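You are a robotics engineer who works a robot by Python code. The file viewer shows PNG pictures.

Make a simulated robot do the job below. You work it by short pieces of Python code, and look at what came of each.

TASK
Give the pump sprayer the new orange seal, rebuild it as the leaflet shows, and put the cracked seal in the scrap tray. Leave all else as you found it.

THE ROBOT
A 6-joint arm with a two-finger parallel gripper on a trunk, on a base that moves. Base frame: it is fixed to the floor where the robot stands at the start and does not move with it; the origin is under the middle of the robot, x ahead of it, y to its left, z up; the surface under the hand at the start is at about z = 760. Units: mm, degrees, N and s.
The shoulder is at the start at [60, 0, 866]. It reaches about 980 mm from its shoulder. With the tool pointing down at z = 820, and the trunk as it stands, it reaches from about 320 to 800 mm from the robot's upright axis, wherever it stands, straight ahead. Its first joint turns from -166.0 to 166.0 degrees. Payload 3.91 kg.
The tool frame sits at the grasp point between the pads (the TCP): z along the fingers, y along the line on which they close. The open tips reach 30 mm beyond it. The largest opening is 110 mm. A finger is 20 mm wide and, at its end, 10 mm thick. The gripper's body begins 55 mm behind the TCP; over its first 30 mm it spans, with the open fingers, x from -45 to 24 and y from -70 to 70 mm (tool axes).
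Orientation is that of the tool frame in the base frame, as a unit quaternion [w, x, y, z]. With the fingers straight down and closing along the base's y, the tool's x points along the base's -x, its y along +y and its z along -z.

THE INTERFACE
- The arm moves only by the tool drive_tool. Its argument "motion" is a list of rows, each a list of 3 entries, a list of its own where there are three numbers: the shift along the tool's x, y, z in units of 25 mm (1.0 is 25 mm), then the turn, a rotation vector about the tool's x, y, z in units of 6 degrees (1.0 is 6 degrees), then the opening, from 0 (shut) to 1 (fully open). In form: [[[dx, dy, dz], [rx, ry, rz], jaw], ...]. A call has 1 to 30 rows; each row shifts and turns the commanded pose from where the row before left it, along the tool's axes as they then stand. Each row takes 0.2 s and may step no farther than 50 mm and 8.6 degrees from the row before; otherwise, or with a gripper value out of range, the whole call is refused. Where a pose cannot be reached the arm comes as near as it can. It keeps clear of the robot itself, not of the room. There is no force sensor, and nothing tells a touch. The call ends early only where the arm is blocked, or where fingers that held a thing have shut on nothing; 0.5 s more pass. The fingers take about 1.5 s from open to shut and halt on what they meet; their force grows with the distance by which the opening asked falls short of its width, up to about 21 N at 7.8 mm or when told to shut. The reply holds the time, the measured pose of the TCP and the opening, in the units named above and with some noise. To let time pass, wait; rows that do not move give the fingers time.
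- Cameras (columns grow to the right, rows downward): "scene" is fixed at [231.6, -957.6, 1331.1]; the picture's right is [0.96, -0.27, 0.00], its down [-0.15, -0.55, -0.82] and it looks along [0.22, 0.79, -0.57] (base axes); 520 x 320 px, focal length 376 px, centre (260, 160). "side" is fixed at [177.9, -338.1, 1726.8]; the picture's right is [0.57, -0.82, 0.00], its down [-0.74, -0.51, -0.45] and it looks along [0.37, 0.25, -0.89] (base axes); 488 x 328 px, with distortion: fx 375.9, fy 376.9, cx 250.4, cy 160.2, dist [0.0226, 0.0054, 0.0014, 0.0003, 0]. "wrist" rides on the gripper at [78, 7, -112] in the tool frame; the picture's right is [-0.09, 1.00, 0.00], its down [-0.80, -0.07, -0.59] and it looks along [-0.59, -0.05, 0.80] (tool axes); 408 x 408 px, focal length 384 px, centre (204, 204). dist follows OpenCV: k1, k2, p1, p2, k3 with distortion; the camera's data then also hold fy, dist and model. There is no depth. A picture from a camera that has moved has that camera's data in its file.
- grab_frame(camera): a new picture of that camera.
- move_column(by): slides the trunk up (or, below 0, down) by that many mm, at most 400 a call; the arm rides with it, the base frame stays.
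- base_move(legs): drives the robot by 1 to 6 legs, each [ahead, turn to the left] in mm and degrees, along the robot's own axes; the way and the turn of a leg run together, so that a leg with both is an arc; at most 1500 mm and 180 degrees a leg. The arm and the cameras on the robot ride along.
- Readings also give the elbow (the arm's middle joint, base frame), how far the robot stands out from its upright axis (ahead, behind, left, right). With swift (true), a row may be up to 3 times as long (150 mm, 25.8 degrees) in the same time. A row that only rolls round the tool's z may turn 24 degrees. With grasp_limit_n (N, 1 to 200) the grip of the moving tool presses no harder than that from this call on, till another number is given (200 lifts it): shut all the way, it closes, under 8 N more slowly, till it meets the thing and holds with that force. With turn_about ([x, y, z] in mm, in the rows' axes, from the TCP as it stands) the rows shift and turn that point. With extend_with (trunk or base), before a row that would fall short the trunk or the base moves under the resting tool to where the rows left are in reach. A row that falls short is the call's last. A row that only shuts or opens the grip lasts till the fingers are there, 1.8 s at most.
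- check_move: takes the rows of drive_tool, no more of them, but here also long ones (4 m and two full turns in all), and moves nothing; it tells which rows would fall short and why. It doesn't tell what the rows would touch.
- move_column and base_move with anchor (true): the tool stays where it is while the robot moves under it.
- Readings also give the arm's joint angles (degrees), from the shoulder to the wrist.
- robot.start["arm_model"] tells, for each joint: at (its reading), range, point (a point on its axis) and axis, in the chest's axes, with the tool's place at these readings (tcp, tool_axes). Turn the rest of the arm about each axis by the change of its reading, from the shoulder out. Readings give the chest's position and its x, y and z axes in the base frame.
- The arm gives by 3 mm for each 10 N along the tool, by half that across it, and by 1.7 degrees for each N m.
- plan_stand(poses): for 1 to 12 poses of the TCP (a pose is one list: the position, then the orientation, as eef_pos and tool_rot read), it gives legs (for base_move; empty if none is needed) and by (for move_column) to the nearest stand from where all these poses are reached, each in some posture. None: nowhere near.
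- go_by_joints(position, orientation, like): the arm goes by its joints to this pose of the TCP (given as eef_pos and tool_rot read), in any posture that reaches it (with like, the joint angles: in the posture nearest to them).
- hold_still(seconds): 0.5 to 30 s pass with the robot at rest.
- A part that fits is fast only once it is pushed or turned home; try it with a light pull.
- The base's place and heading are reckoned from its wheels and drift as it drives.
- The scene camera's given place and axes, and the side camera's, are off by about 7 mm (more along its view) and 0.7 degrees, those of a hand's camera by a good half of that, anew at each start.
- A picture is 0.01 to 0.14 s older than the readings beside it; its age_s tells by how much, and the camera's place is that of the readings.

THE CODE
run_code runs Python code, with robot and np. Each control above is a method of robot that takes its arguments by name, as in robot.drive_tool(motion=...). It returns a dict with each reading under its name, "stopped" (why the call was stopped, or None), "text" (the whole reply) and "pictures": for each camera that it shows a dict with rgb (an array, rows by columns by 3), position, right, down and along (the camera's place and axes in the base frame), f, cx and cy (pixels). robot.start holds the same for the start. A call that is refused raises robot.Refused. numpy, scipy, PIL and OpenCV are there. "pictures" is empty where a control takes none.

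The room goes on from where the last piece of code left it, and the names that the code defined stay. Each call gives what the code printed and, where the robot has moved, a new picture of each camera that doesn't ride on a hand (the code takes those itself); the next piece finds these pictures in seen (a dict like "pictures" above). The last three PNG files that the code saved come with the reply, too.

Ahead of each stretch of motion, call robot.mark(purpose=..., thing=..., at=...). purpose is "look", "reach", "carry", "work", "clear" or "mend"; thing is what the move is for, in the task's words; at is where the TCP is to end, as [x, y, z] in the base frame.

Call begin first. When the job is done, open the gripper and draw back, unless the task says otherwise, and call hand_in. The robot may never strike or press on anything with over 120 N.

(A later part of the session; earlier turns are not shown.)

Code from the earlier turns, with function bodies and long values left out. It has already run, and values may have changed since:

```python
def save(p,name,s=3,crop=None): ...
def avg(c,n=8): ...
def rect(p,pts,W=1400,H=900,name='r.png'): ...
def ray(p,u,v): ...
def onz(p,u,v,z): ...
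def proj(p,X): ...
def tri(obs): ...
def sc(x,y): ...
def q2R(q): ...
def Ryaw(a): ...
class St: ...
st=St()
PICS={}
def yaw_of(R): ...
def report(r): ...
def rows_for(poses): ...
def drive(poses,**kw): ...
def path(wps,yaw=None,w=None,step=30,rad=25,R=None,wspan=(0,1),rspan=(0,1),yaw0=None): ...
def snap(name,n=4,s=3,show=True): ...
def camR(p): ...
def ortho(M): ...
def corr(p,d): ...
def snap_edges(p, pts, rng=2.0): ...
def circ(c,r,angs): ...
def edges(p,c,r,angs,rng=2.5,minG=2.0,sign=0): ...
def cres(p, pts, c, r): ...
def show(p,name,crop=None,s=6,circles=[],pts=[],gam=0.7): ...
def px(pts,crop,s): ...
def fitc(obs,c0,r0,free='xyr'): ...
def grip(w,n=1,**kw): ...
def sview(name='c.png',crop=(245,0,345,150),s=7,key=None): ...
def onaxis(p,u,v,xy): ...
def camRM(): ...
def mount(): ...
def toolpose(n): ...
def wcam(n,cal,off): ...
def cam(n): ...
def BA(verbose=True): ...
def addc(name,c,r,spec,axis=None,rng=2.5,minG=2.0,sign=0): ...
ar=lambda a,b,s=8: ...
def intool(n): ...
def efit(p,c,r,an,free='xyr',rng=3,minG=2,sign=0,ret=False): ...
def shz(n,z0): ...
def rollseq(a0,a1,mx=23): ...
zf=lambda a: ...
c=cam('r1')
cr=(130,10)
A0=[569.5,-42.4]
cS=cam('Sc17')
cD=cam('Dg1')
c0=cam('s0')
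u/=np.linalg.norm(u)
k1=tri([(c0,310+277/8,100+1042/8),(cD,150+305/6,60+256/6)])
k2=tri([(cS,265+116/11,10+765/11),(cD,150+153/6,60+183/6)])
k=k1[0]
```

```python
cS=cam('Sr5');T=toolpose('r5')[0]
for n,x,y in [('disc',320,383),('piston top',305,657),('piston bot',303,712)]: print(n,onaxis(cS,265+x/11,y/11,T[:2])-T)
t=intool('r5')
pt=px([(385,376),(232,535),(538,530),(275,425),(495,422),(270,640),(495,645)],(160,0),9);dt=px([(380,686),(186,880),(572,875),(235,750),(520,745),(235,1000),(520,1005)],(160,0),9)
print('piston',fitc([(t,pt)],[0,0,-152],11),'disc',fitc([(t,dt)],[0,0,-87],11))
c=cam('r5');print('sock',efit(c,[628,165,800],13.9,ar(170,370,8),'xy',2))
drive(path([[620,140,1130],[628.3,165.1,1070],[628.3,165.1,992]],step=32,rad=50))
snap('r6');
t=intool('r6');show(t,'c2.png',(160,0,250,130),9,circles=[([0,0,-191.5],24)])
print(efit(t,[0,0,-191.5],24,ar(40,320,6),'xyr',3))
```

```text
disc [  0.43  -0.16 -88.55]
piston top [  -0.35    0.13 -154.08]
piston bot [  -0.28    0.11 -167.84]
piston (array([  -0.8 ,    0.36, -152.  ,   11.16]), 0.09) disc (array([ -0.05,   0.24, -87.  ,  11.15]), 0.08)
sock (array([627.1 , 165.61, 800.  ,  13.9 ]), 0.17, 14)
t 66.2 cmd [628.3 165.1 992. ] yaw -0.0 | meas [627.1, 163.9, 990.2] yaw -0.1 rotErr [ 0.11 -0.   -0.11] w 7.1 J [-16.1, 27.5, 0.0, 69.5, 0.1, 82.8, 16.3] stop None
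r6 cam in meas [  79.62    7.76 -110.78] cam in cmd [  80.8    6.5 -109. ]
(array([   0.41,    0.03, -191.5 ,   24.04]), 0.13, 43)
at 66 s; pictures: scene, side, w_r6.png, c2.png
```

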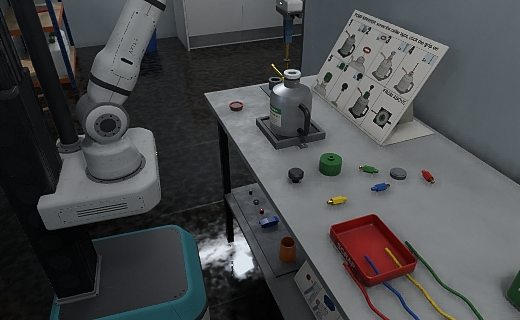

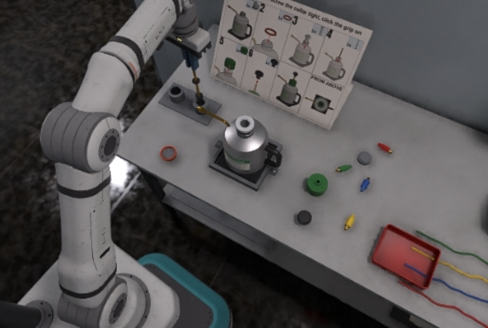

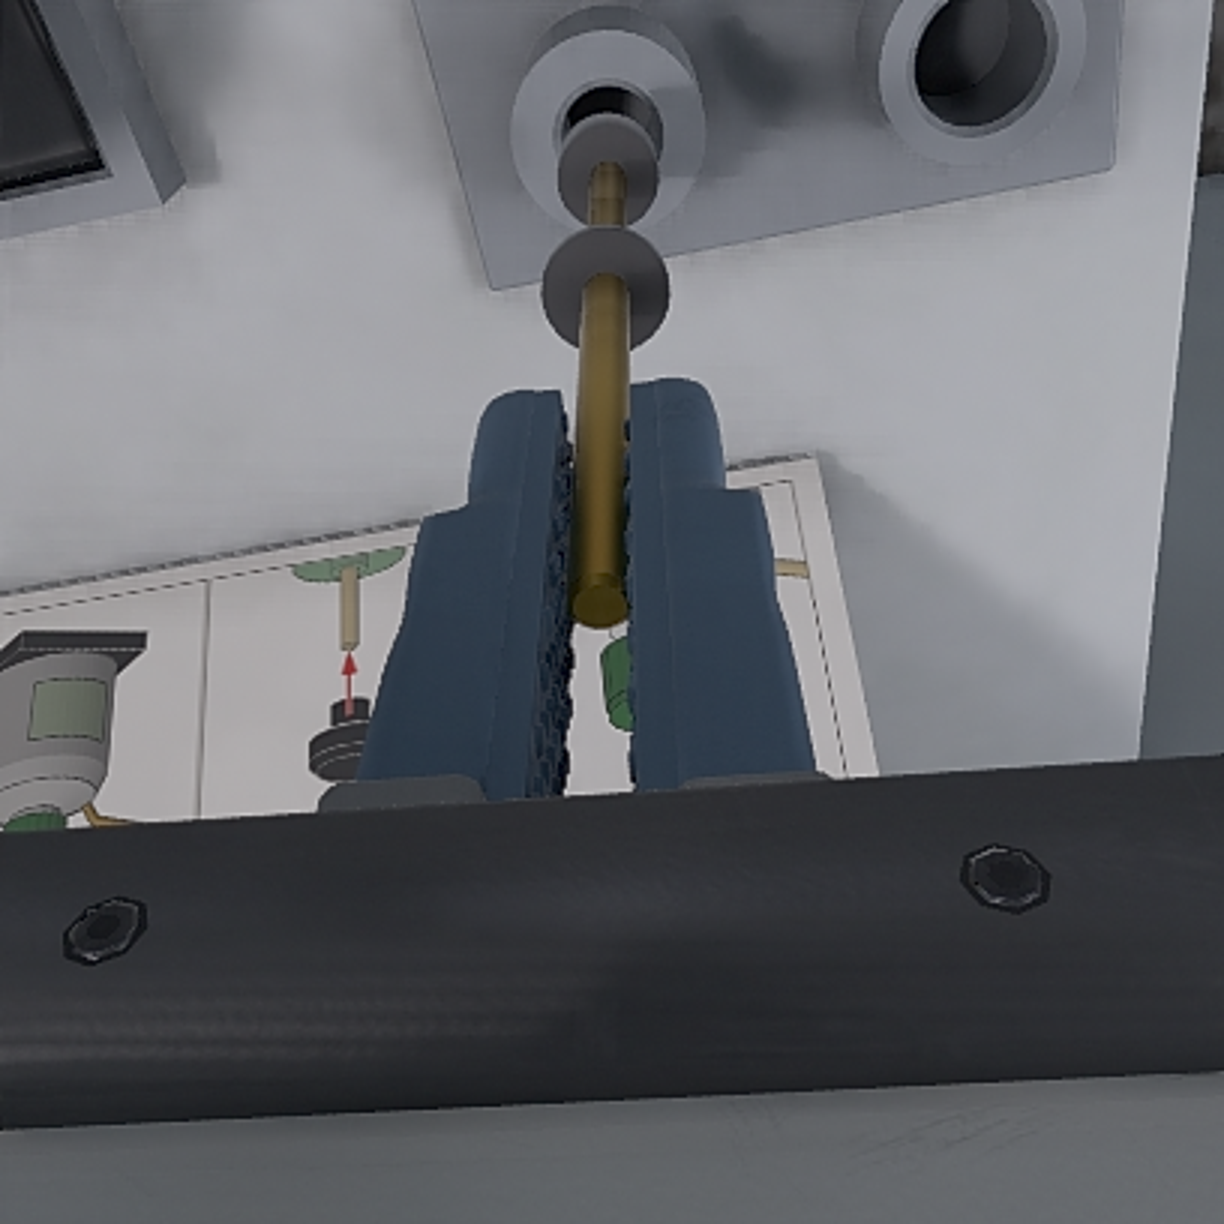

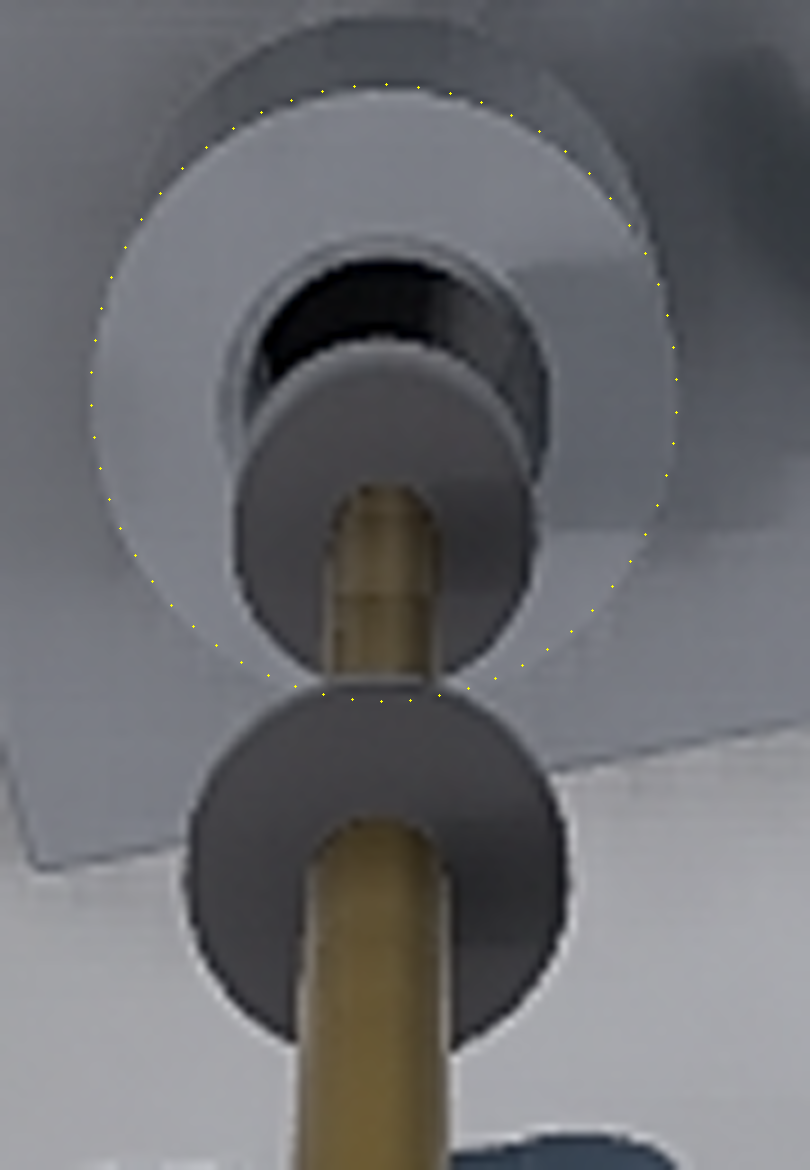

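```python
c=cam('r6')
v=efit(c,[618.5,255.5,800],24,ar(-120,100,6),'xyr',3);print('s2 outer',v)
print('s2 cham',efit(c,v[0][:3],17.3,ar(-120,100,6),'xyr',1.5))
print('s2 bore',efit(c,v[0][:3]-[0,0,2],15.3,ar(-120,100,6),'xyr',1.5))
print('floor',fitc([(c,px([(1008,20),(1003,50),(985,76),(950,94)],(0,0),3))],[*v[0][:2],765],15.3,'z'))
print('s1 base',fitc([(c,px([(385,15),(230,70),(545,70),(300,30),(470,28)],(160,0),9))],[*(c['T'][:2]+[0.4,0]),765],24,'z'))
drive(path([[628.8,164.9,975],[628.8,164.9,933]],step=7))
snap('r7');
t=intool('r7');print(efit(t,[0,0,-132.5],24,ar(60,300,6),'xyz',3), efit(t,[0,0,-88],11.15,ar(60,300,6),'xyz',2),efit(intool('r6'),[0,0,-88],11.15,ar(60,300,6),'xyz',2))
```

```text
s2 outer (array([618.26, 254.16, 800.  ,  24.01]), 0.17, 32)
s2 cham (array([618.32, 254.11, 800.  ,  17.56]), 0.1, 30)
s2 bore (array([618.26, 254.19, 798.  ,  15.5 ]), 0.12, 37)
floor (array([618.26, 254.16, 766.59,  15.3 ]), 0.23)
s1 base (array([627.04, 164.16, 767.71,  24.  ]), 0.35)
t 68.8 cmd [628.8 164.9 933. ] yaw -0.0 | meas [628.7, 165.5, 934.0] yaw -0.2 rotErr [-0.   -0.34 -0.23] w 7.1 J [-16.2, 28.5, 0.0, 76.7, -0.1, 74.6, 16.4] stop None
r7 cam in meas [  79.47    7.18 -109.78] cam in cmd [  80.2    8.1 -110.3]
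(array([  -0.34,   -0.45, -134.8 ,   24.  ]), 0.12, 38) (array([ -1.12,  -0.02, -86.1 ,  11.15]), 0.44, 38) (array([ -0.56,   0.16, -86.32,  11.15]), 0.17, 34)
at 69 s; pictures: scene, side, w_r7.png
```

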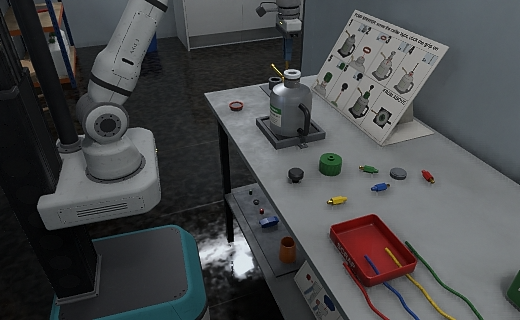

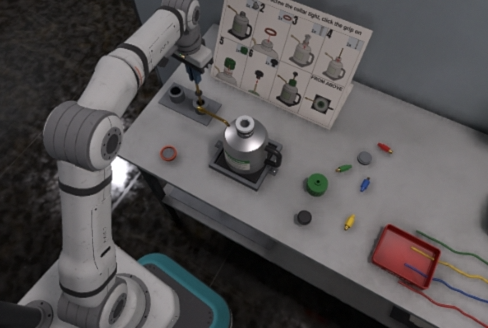

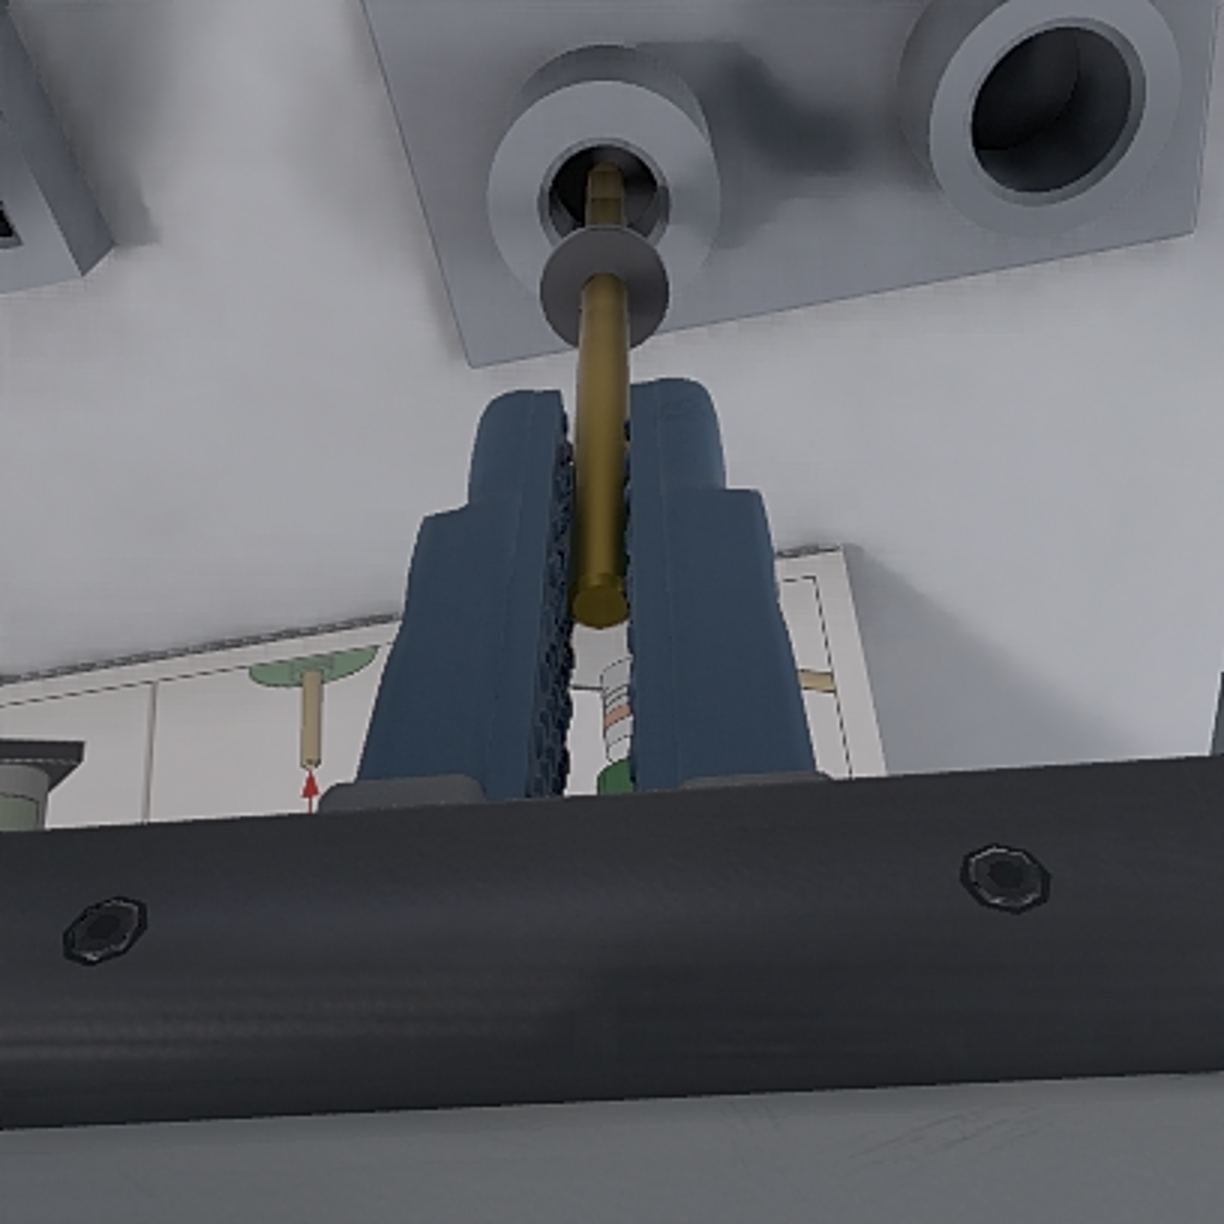

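```python
robot.mark(purpose='clear',thing='pump rod',at=[628.5,164.7,985])
drive([(st.p,st.R,w/110) for w in (14,22,32)])
snap('r8');
```

```text
t 70.2 cmd [628.8 164.9 933. ] yaw -0.0 | meas [629.6, 164.7, 930.4] yaw -0.2 rotErr [-0.11  0.11 -0.23] w 32.1 J [-16.2, 28.9, 0.0, 76.3, 0.1, 74.9, 16.4] stop None
r8 cam in meas [  78.45    7.86 -111.16] cam in cmd [  77.4    8.2 -108.7]
at 70 s; pictures: scene, side, w_r8.png
```

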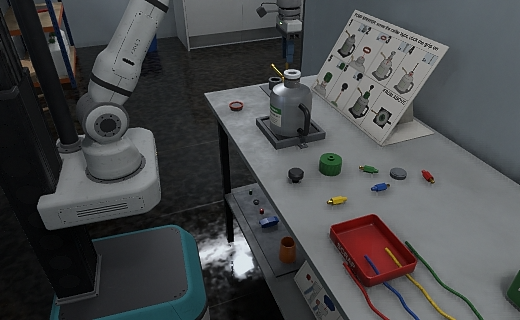

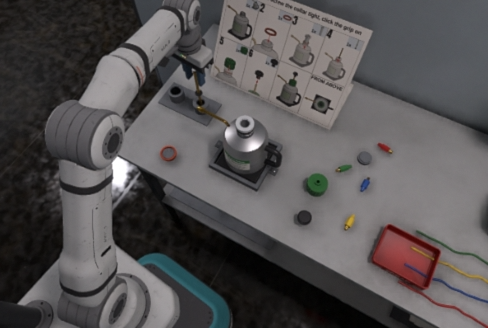

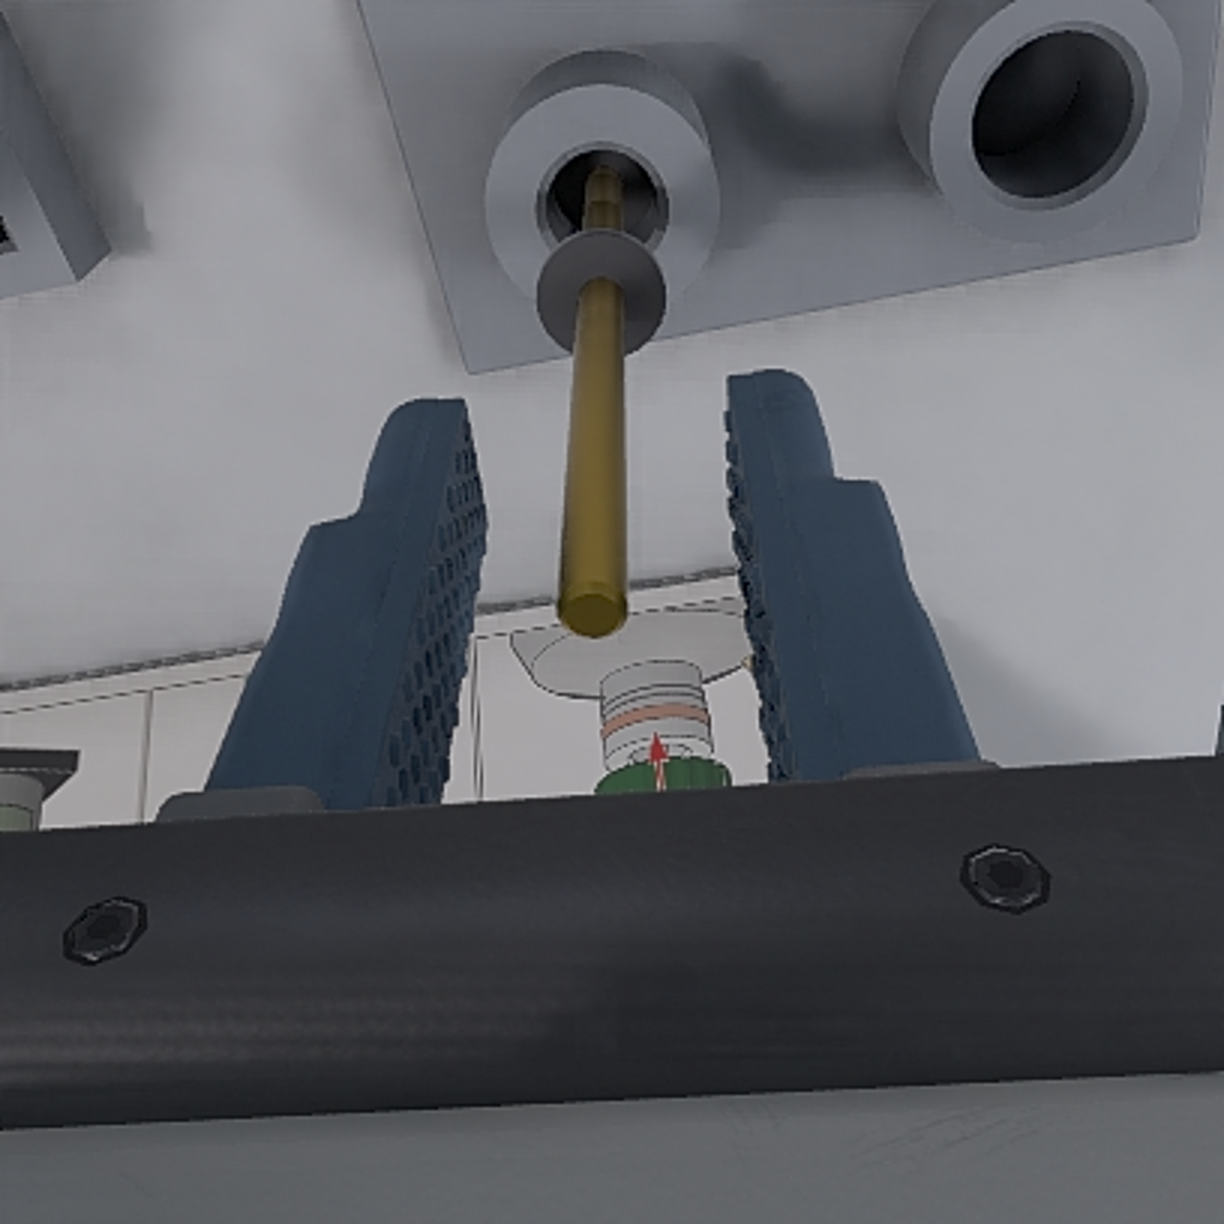

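```python
robot.mark(purpose='reach',thing='pump barrel',at=[570,-42.3,967.3])
drive(path([[628.8,164.9,1010],[570,-42.3,1015],[570,-42.3,967.3]],w=60,step=28,rad=28,wspan=(0.2,0.7)))
snap('b1');sview(key='Sb1',crop=(265,30,325,110),s=12);
print(efit(intool('b1'),[0,0,-21.5],22.8,np.r_[ar(-60,60,5),ar(105,255,5)],'xyz',3),efit(intool('b1'),[0,0,-21.5],13.6,ar(0,350,8),'xyz',2),shz('b1',-71))
```

```text
t 73.6 cmd [570.  -42.3 967.3] yaw -0.0 | meas [570.9, -41.2, 966.2] yaw -0.1 rotErr [-0.23  0.11 -0.11] w 60.4 J [4.5, 16.1, 0.0, 90.1, -0.2, 73.8, -4.4] stop None
b1 cam in meas [  78.64    7.   -111.17] cam in cmd [  77.5    8.7 -110.2]
(array([ -0.66,  -0.69, -22.86,  22.8 ]), 0.18, 45) (array([  0.9 ,  -0.05, -23.79,  13.6 ]), 0.31, 16) (array([ -1.29,  -1.16, -72.25,  51.87]), 0.15, 37)
at 74 s; pictures: scene, side, w_b1.png, c.png
```

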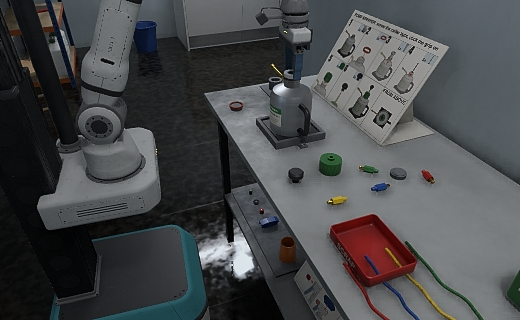

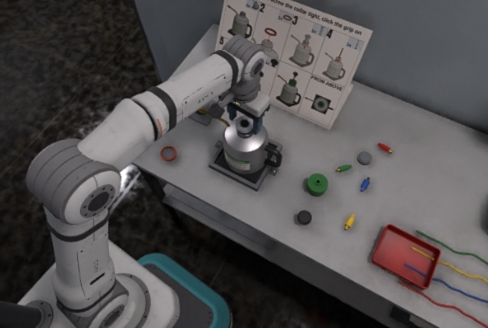

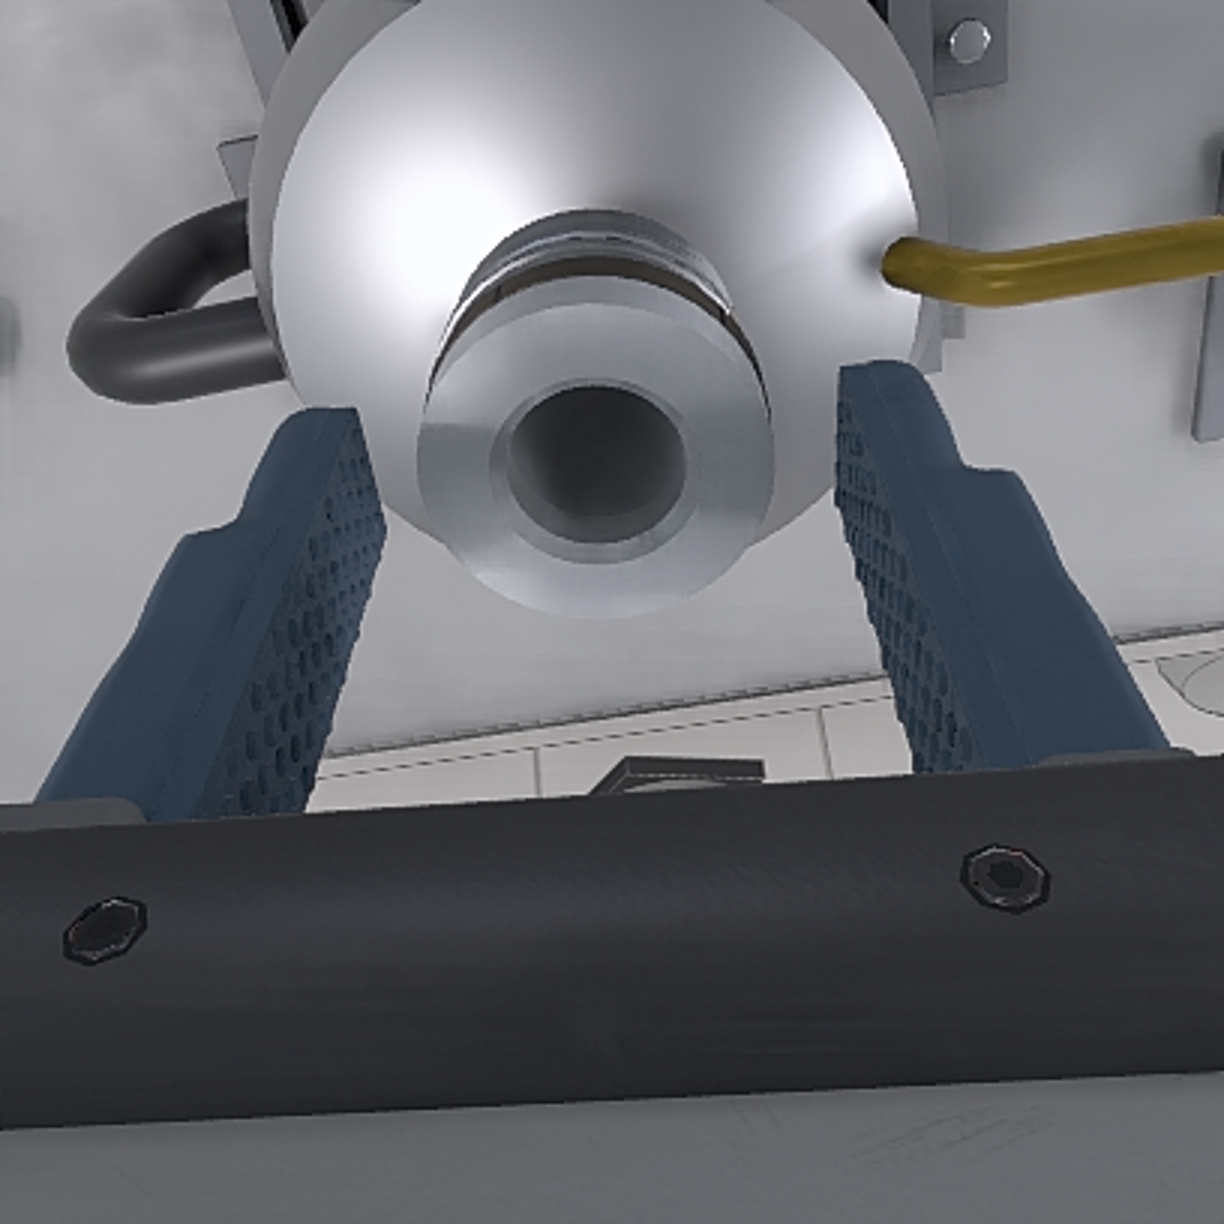

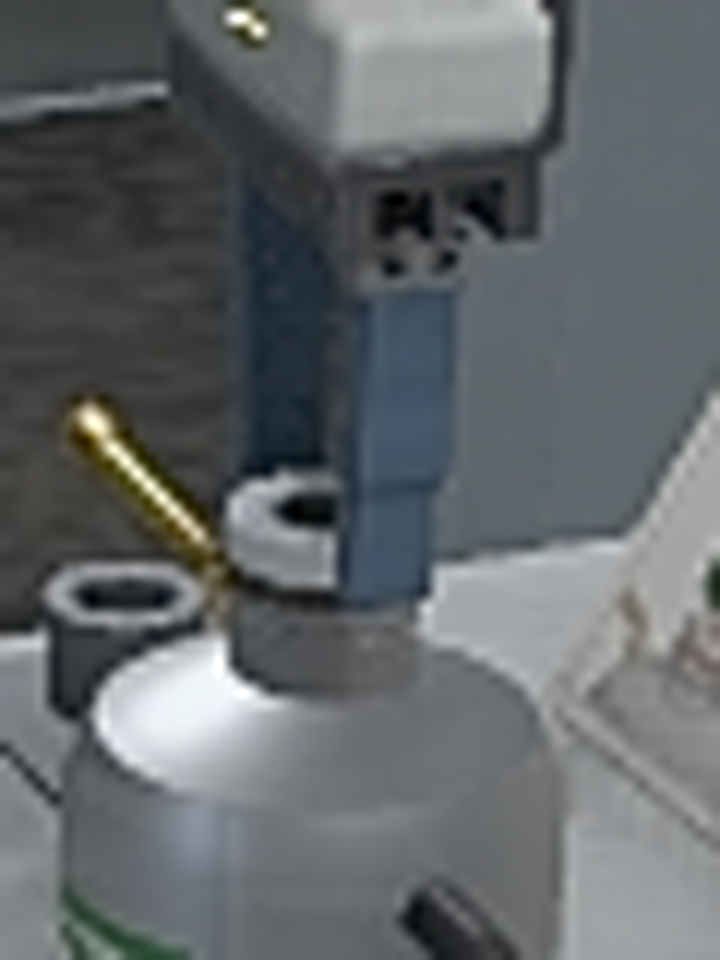

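```python
p=np.array([569.5,-42.8,966.8])
drive([(p,st.R,52/110),(p,st.R,0)])
snap('b2',show=False)
fl=lambda n:efit(intool(n),[0,0,-22.3],22.8,np.r_[ar(-50,50,5),ar(115,245,5)],'xyz',3)
print(fl('b2'),shz('b2',-71.5))
robot.mark(purpose='carry',thing='pump barrel',at=[619,254.7,910])
drive(path([[569.7,-42.6,1103]],step=13))
snap('b3');sview(key='Sb3',crop=(265,0,325,100),s=11);print(fl('b3'))
PICS['Db3']=avg('side',6);show(cam('Db3'),'c2.png',(205,70,285,160),11)
```

```text
t 75.0 cmd [569.5 -42.8 966.8] yaw -0.0 | meas [570.9, -41.7, 966.5] yaw -0.1 rotErr [-0.23  0.11 -0.11] w 44.2 J [4.6, 16.0, 0.0, 90.4, -0.2, 73.6, -4.5] stop None
b2 cam in meas [  80.03    6.3  -109.37] cam in cmd [  78.4    8.  -109.2]
(array([  0.39,  -0.05, -22.27,  22.8 ]), 0.16, 38) (array([ -0.32,  -0.15, -71.5 ,  51.87]), 0.13, 40)
t 78.1 cmd [ 569.7  -42.6 1103. ] yaw -0.0 | meas [570.1, -43.0, 1101.4] yaw -0.1 rotErr [-0.23  0.11 -0.11] w 44.2 J [4.7, 15.8, 0.0, 69.7, -0.2, 94.7, -4.6] stop None
b3 cam in meas [  80.64    8.19 -111.97] cam in cmd [  80.     8.4 -110.5]
(array([ -0.15,   0.05, -21.47,  22.8 ]), 0.17, 39)
at 78 s; pictures: scene, side, w_b3.png, c.png, c2.png
```

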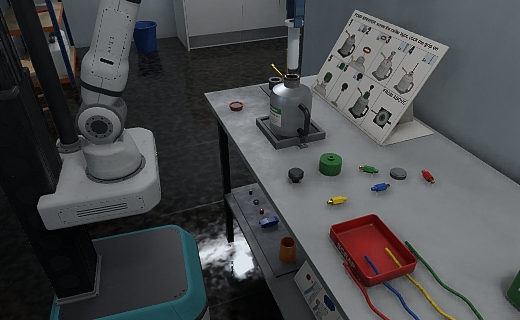

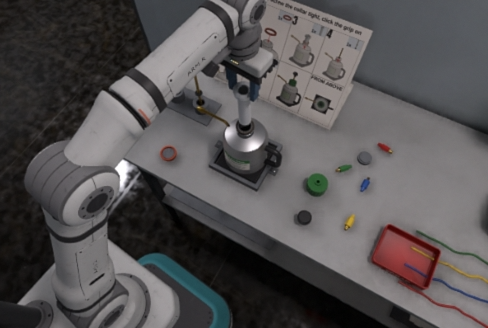

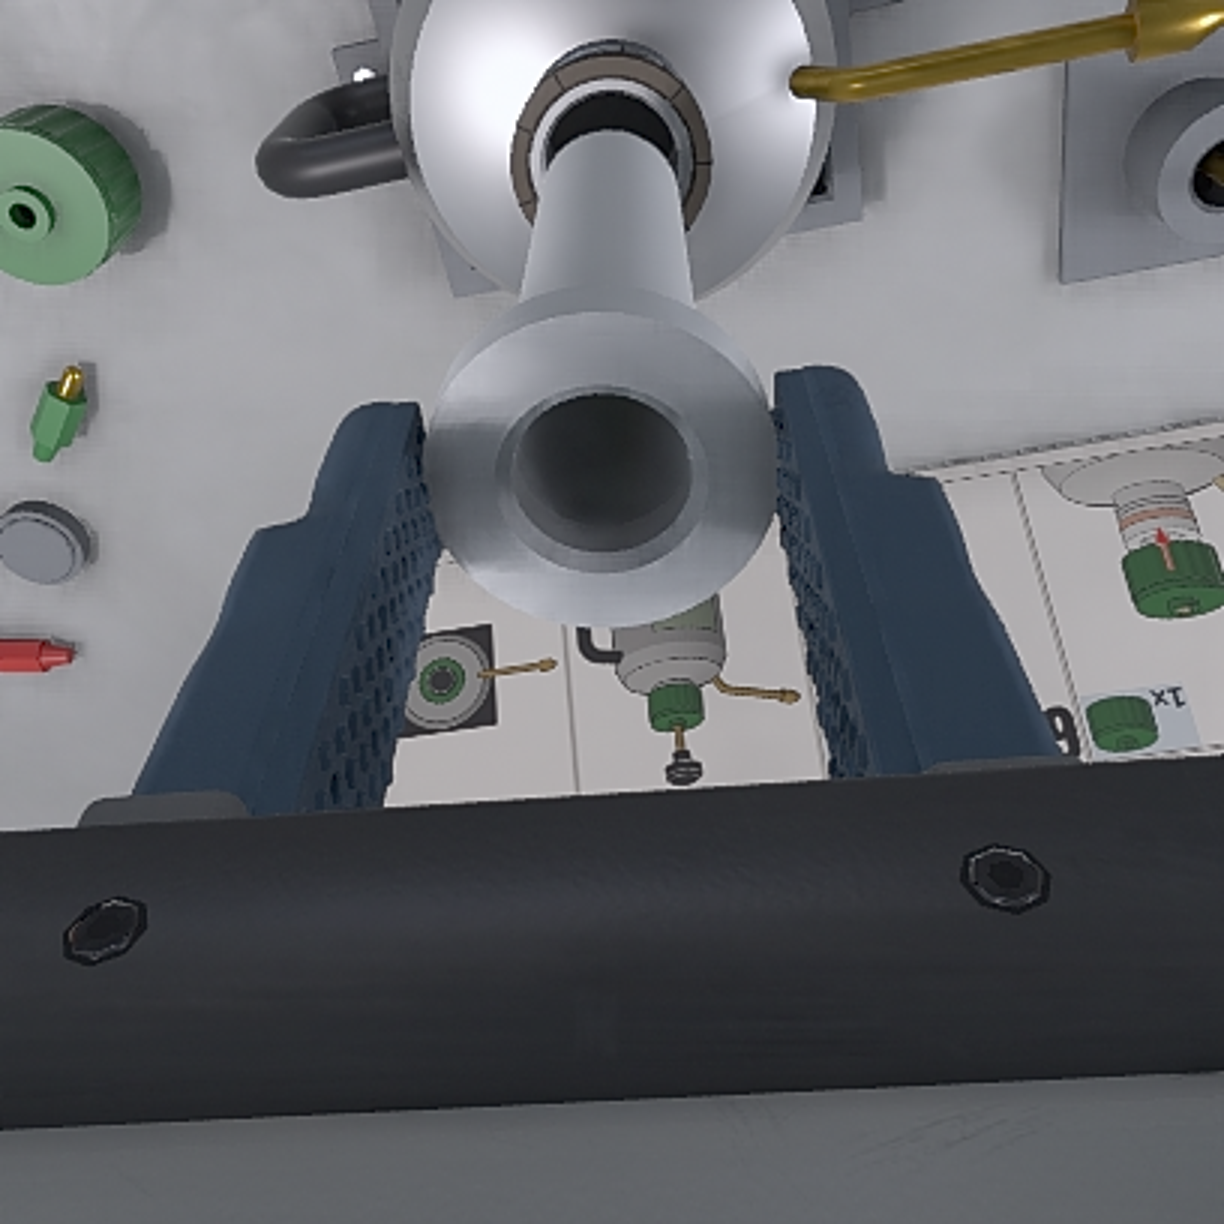

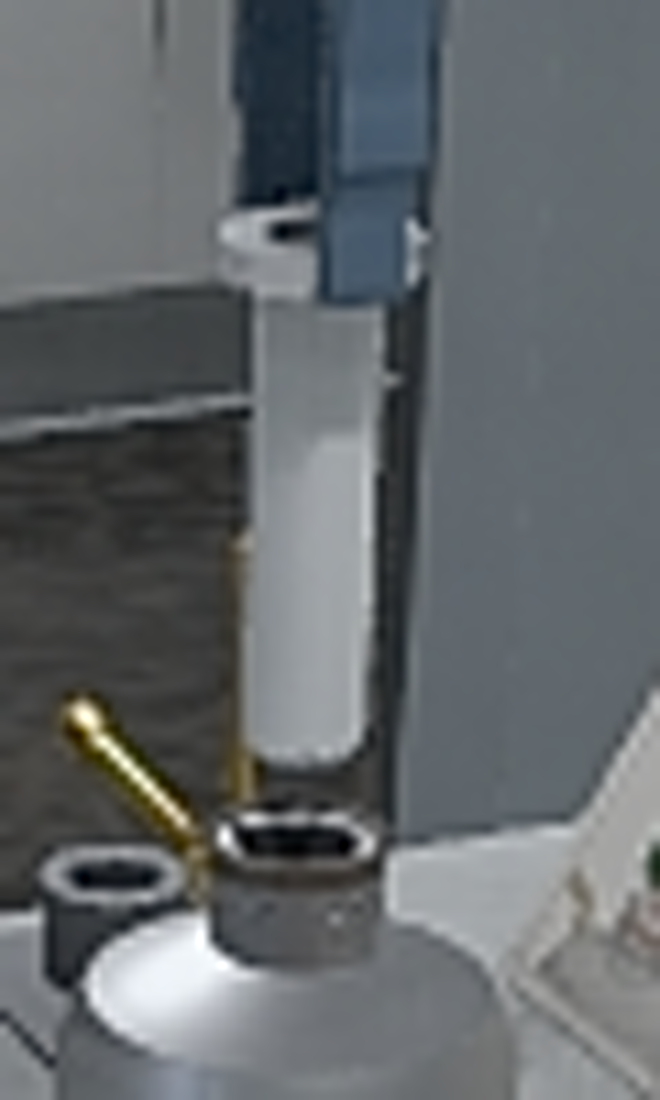

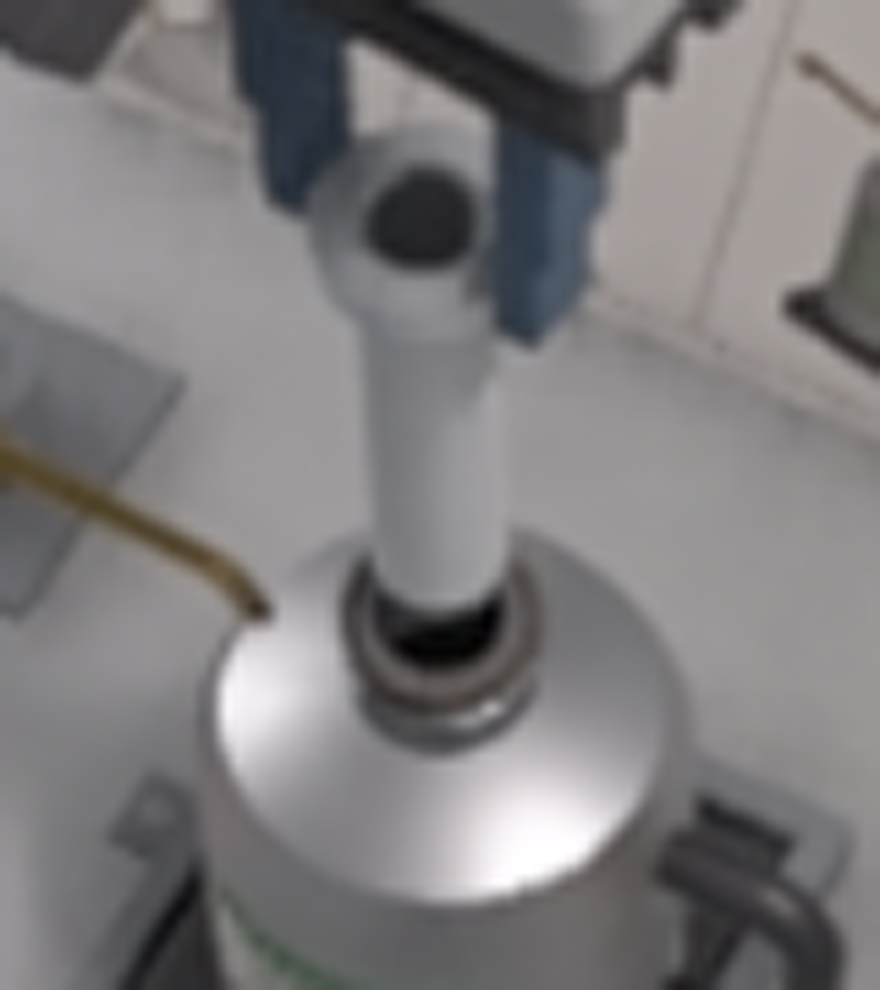

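```python
cS=cam('Sb3');T=toolpose('b3')[0]
print('barrel bottom',onaxis(cS,265+303/11,752/11,T[:2])-T)
t=intool('b3');print('bottom edge',efit(t,[0,0,-141],14.9,ar(110,250,6),'xy',3))
drive(path([[590,180,1105],[619.3,254.8,1070],[619.3,254.8,966]],step=32,rad=45))
snap('b4');
t=intool('b4');show(t,'c2.png',(160,0,250,130),9,circles=[([0,0,-165.5],24),([0,0,-141],14.9)])
print(efit(t,[0,0,-165.5],24,ar(60,300,6),'xyr',3),'bottom edge',efit(t,[0,0,-141],14.9,ar(110,250,6),'xy',3))
```

```text
barrel bottom [   0.21   -0.08 -145.97]
bottom edge (array([   1.26,    0.49, -141.  ,   14.9 ]), 0.14, 21)
t 81.8 cmd [619.3 254.8 966. ] yaw -0.0 | meas [621.0, 254.0, 964.4] yaw -0.2 rotErr [ 0.11 -0.   -0.23] w 44.2 J [-24.3, 31.9, 0.0, 66.2, 0.1, 81.8, 24.4] stop None
b4 cam in meas [  80.83    7.7  -111.68] cam in cmd [  79.1    7.  -110.1]
(array([  -1.47,   -0.26, -165.5 ,   23.99]), 0.14, 38) bottom edge (array([   1.33,    0.48, -141.  ,   14.9 ]), 0.16, 23)
at 82 s; pictures: scene, side, w_b4.png, c2.png
```

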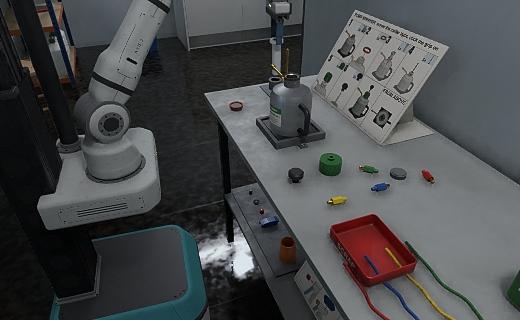

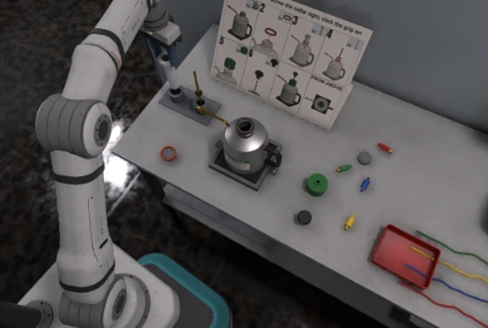

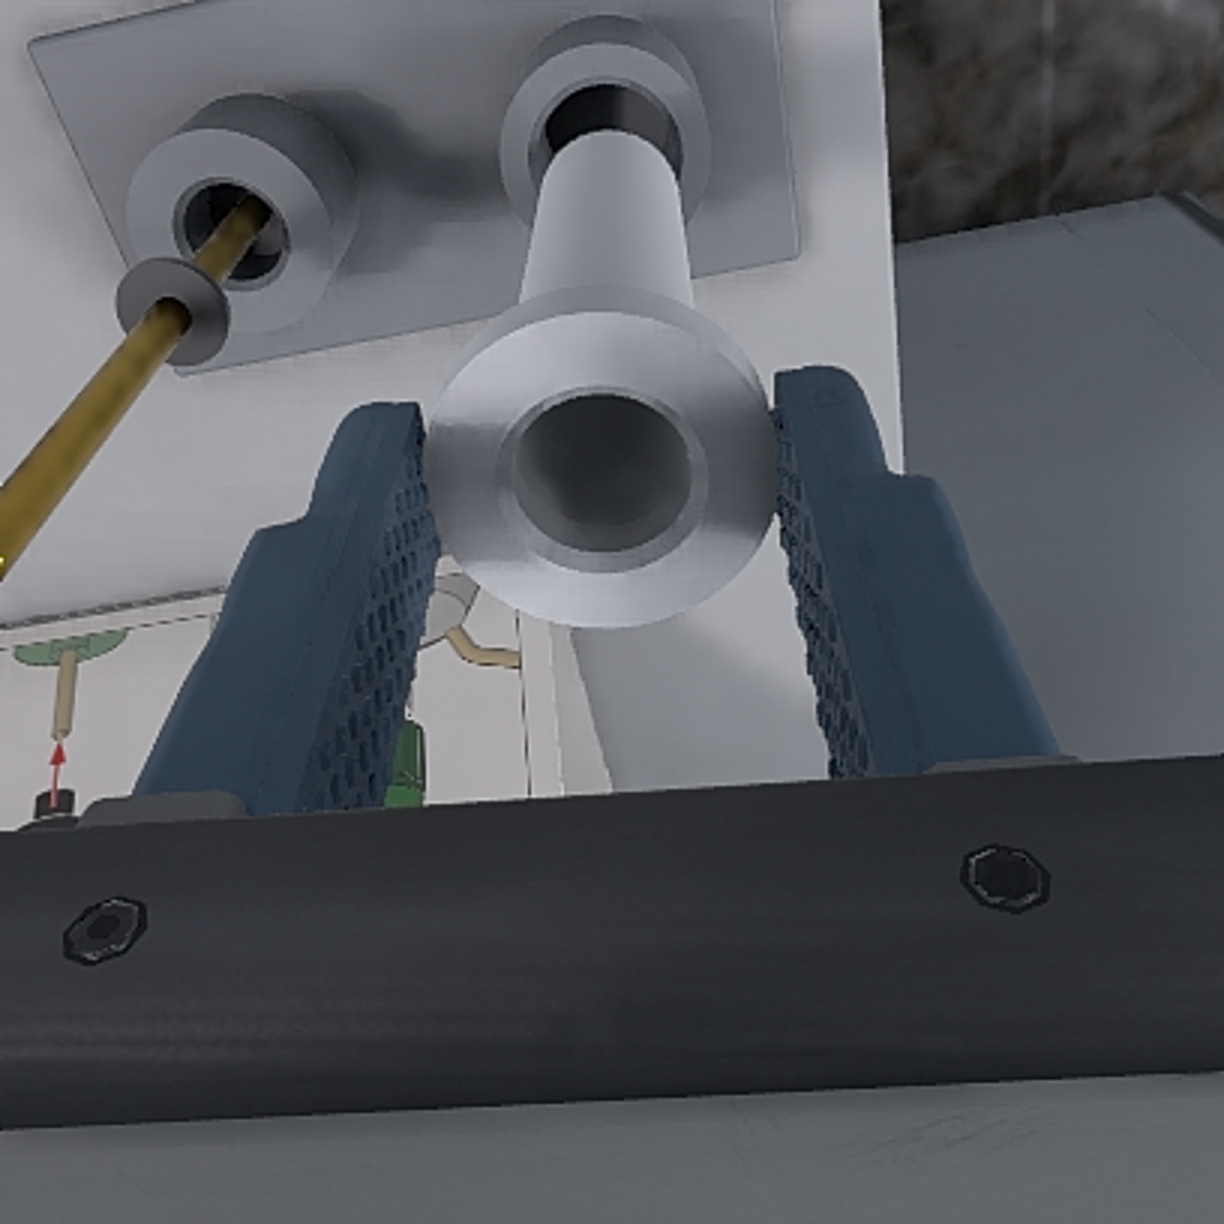

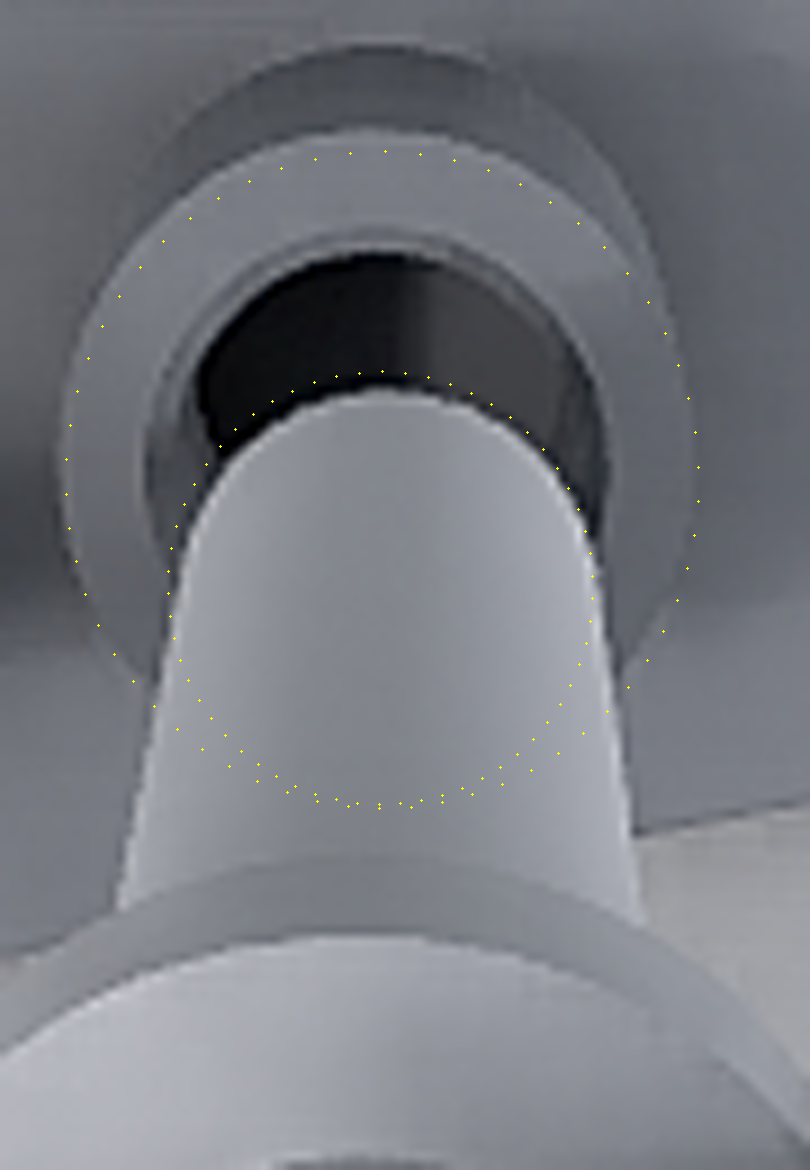

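```python
drive(path([[617.3,254.1,955],[617.3,254.1,912]],step=7,rad=4))
snap('b5',show=False)
t=intool('b5');print(efit(t,[0,0,-111.5],24,ar(80,280,6),'xyz',3),fl('b5'))
if abs(st.last['eef_pos'][2]-912)<3:
    robot.mark(purpose='clear',thing='pump barrel',at=[617.3,254.1,980])
    drive([(st.p,st.R,w/110) for w in (48,60)])
snap('b6');print(fl('b6'))
```

```text
t 84.1 cmd [617.3 254.1 912. ] yaw -0.0 | meas [619.0, 254.8, 912.6] yaw -0.2 rotErr [-0.   -0.11 -0.23] w 44.2 J [-24.5, 32.5, 0.0, 73.5, 0.1, 73.9, 24.6] stop None
b5 cam in meas [  81.4     6.17 -110.86] cam in cmd [  79.9    7.2 -111.3]
(array([   1.61,   -0.51, -112.4 ,   24.  ]), 0.13, 31) (array([ -0.05,  -0.02, -21.61,  22.8 ]), 0.2, 42)
t 84.9 cmd [617.3 254.1 912. ] yaw -0.0 | meas [619.2, 254.9, 912.2] yaw -0.2 rotErr [-0.   -0.11 -0.23] w 59.8 J [-24.5, 32.5, 0.0, 73.5, 0.0, 73.9, 24.6] stop None
b6 cam in meas [  81.4     6.27 -110.86] cam in cmd [  79.7    7.4 -110.9]
(array([ -1.61,   0.5 , -18.2 ,  22.8 ]), 0.24, 24)
at 85 s; pictures: scene, side, w_b6.png
```

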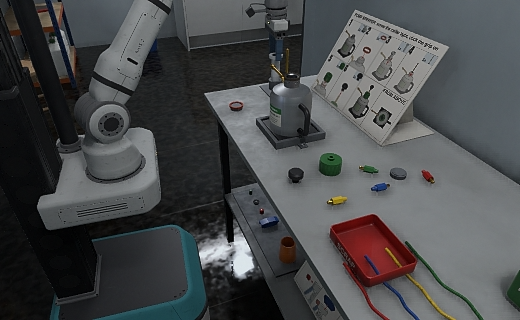

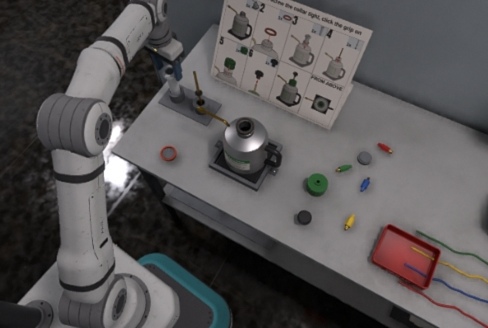

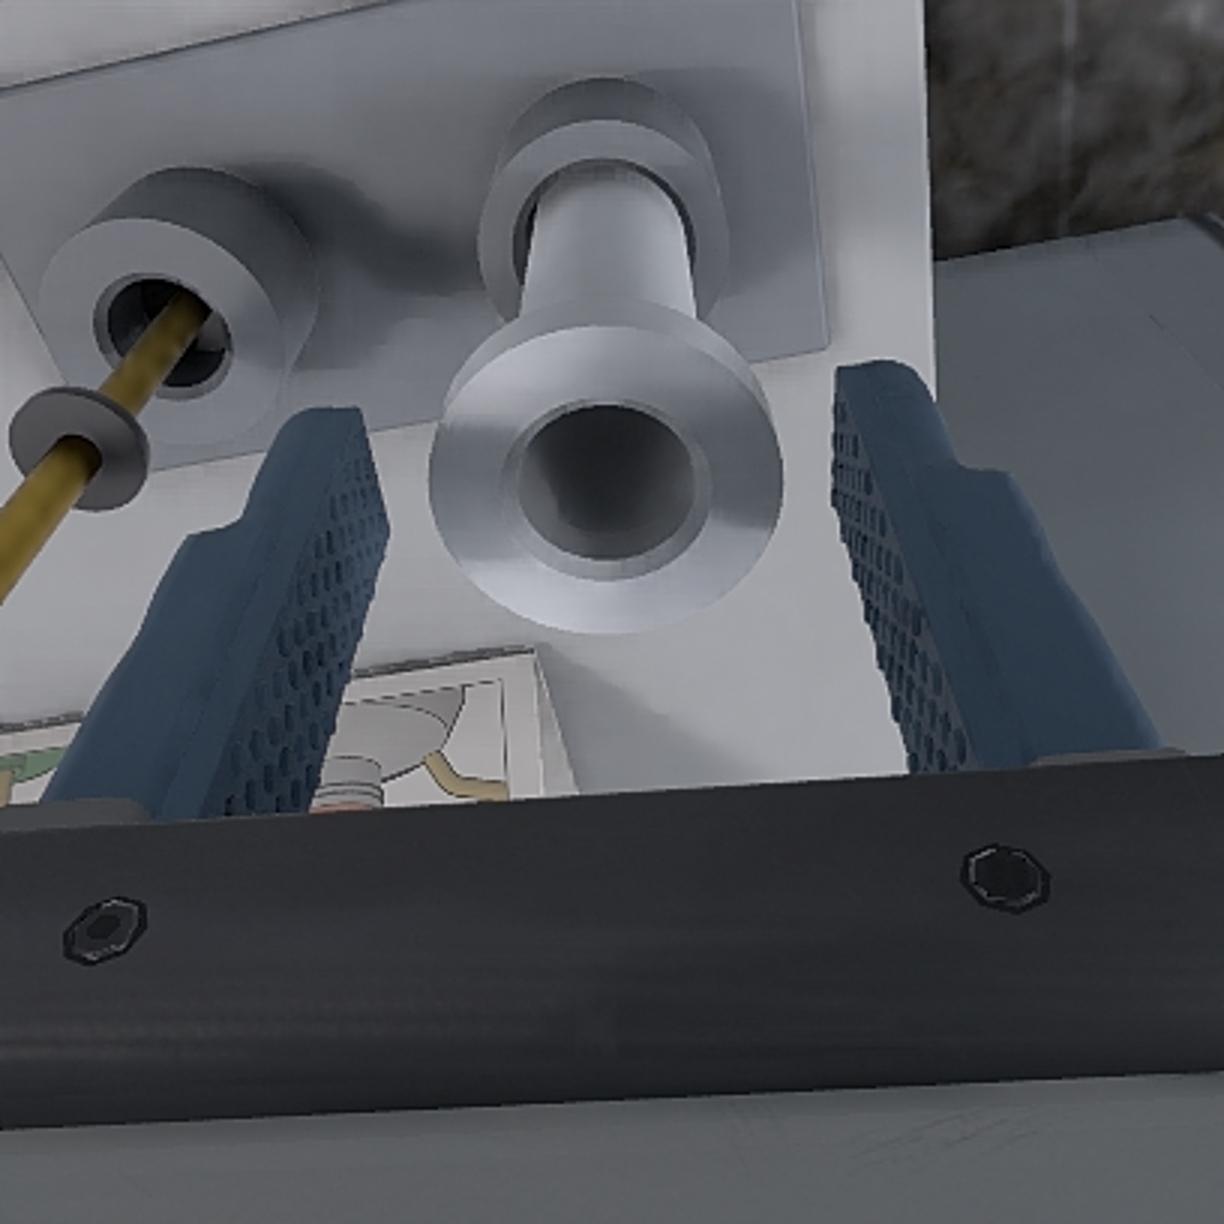

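```python
robot.mark(purpose='reach',thing='cracked seal',at=[569.3,-42.8,960])
drive(path([[617.3,254.1,1015],[569.3,-42.8,1020],[569.3,-42.8,980]],w=60,step=32,rad=35))
snap('o1');sview(key='So1',crop=(270,45,315,100),s=18);
show(intool('o1'),'c2.png',(130,45,275,205),8)
print(shz('o1',-84.5))
```

```text
t 88.8 cmd [569.3 -42.8 980. ] yaw -0.0 | meas [569.4, -42.7, 980.3] yaw -0.2 rotErr [ 0.    0.   -0.23] w 59.8 J [4.8, 15.5, 0.0, 88.9, 0.1, 75.5, -4.7] stop None
o1 cam in meas [  79.83    7.08 -109.5 ] cam in cmd [  79.7    7.5 -109.8]
(array([  0.14,  -0.12, -85.5 ,  51.87]), 0.15, 38)
at 89 s; pictures: scene, side, w_o1.png, c.png, c2.png
```

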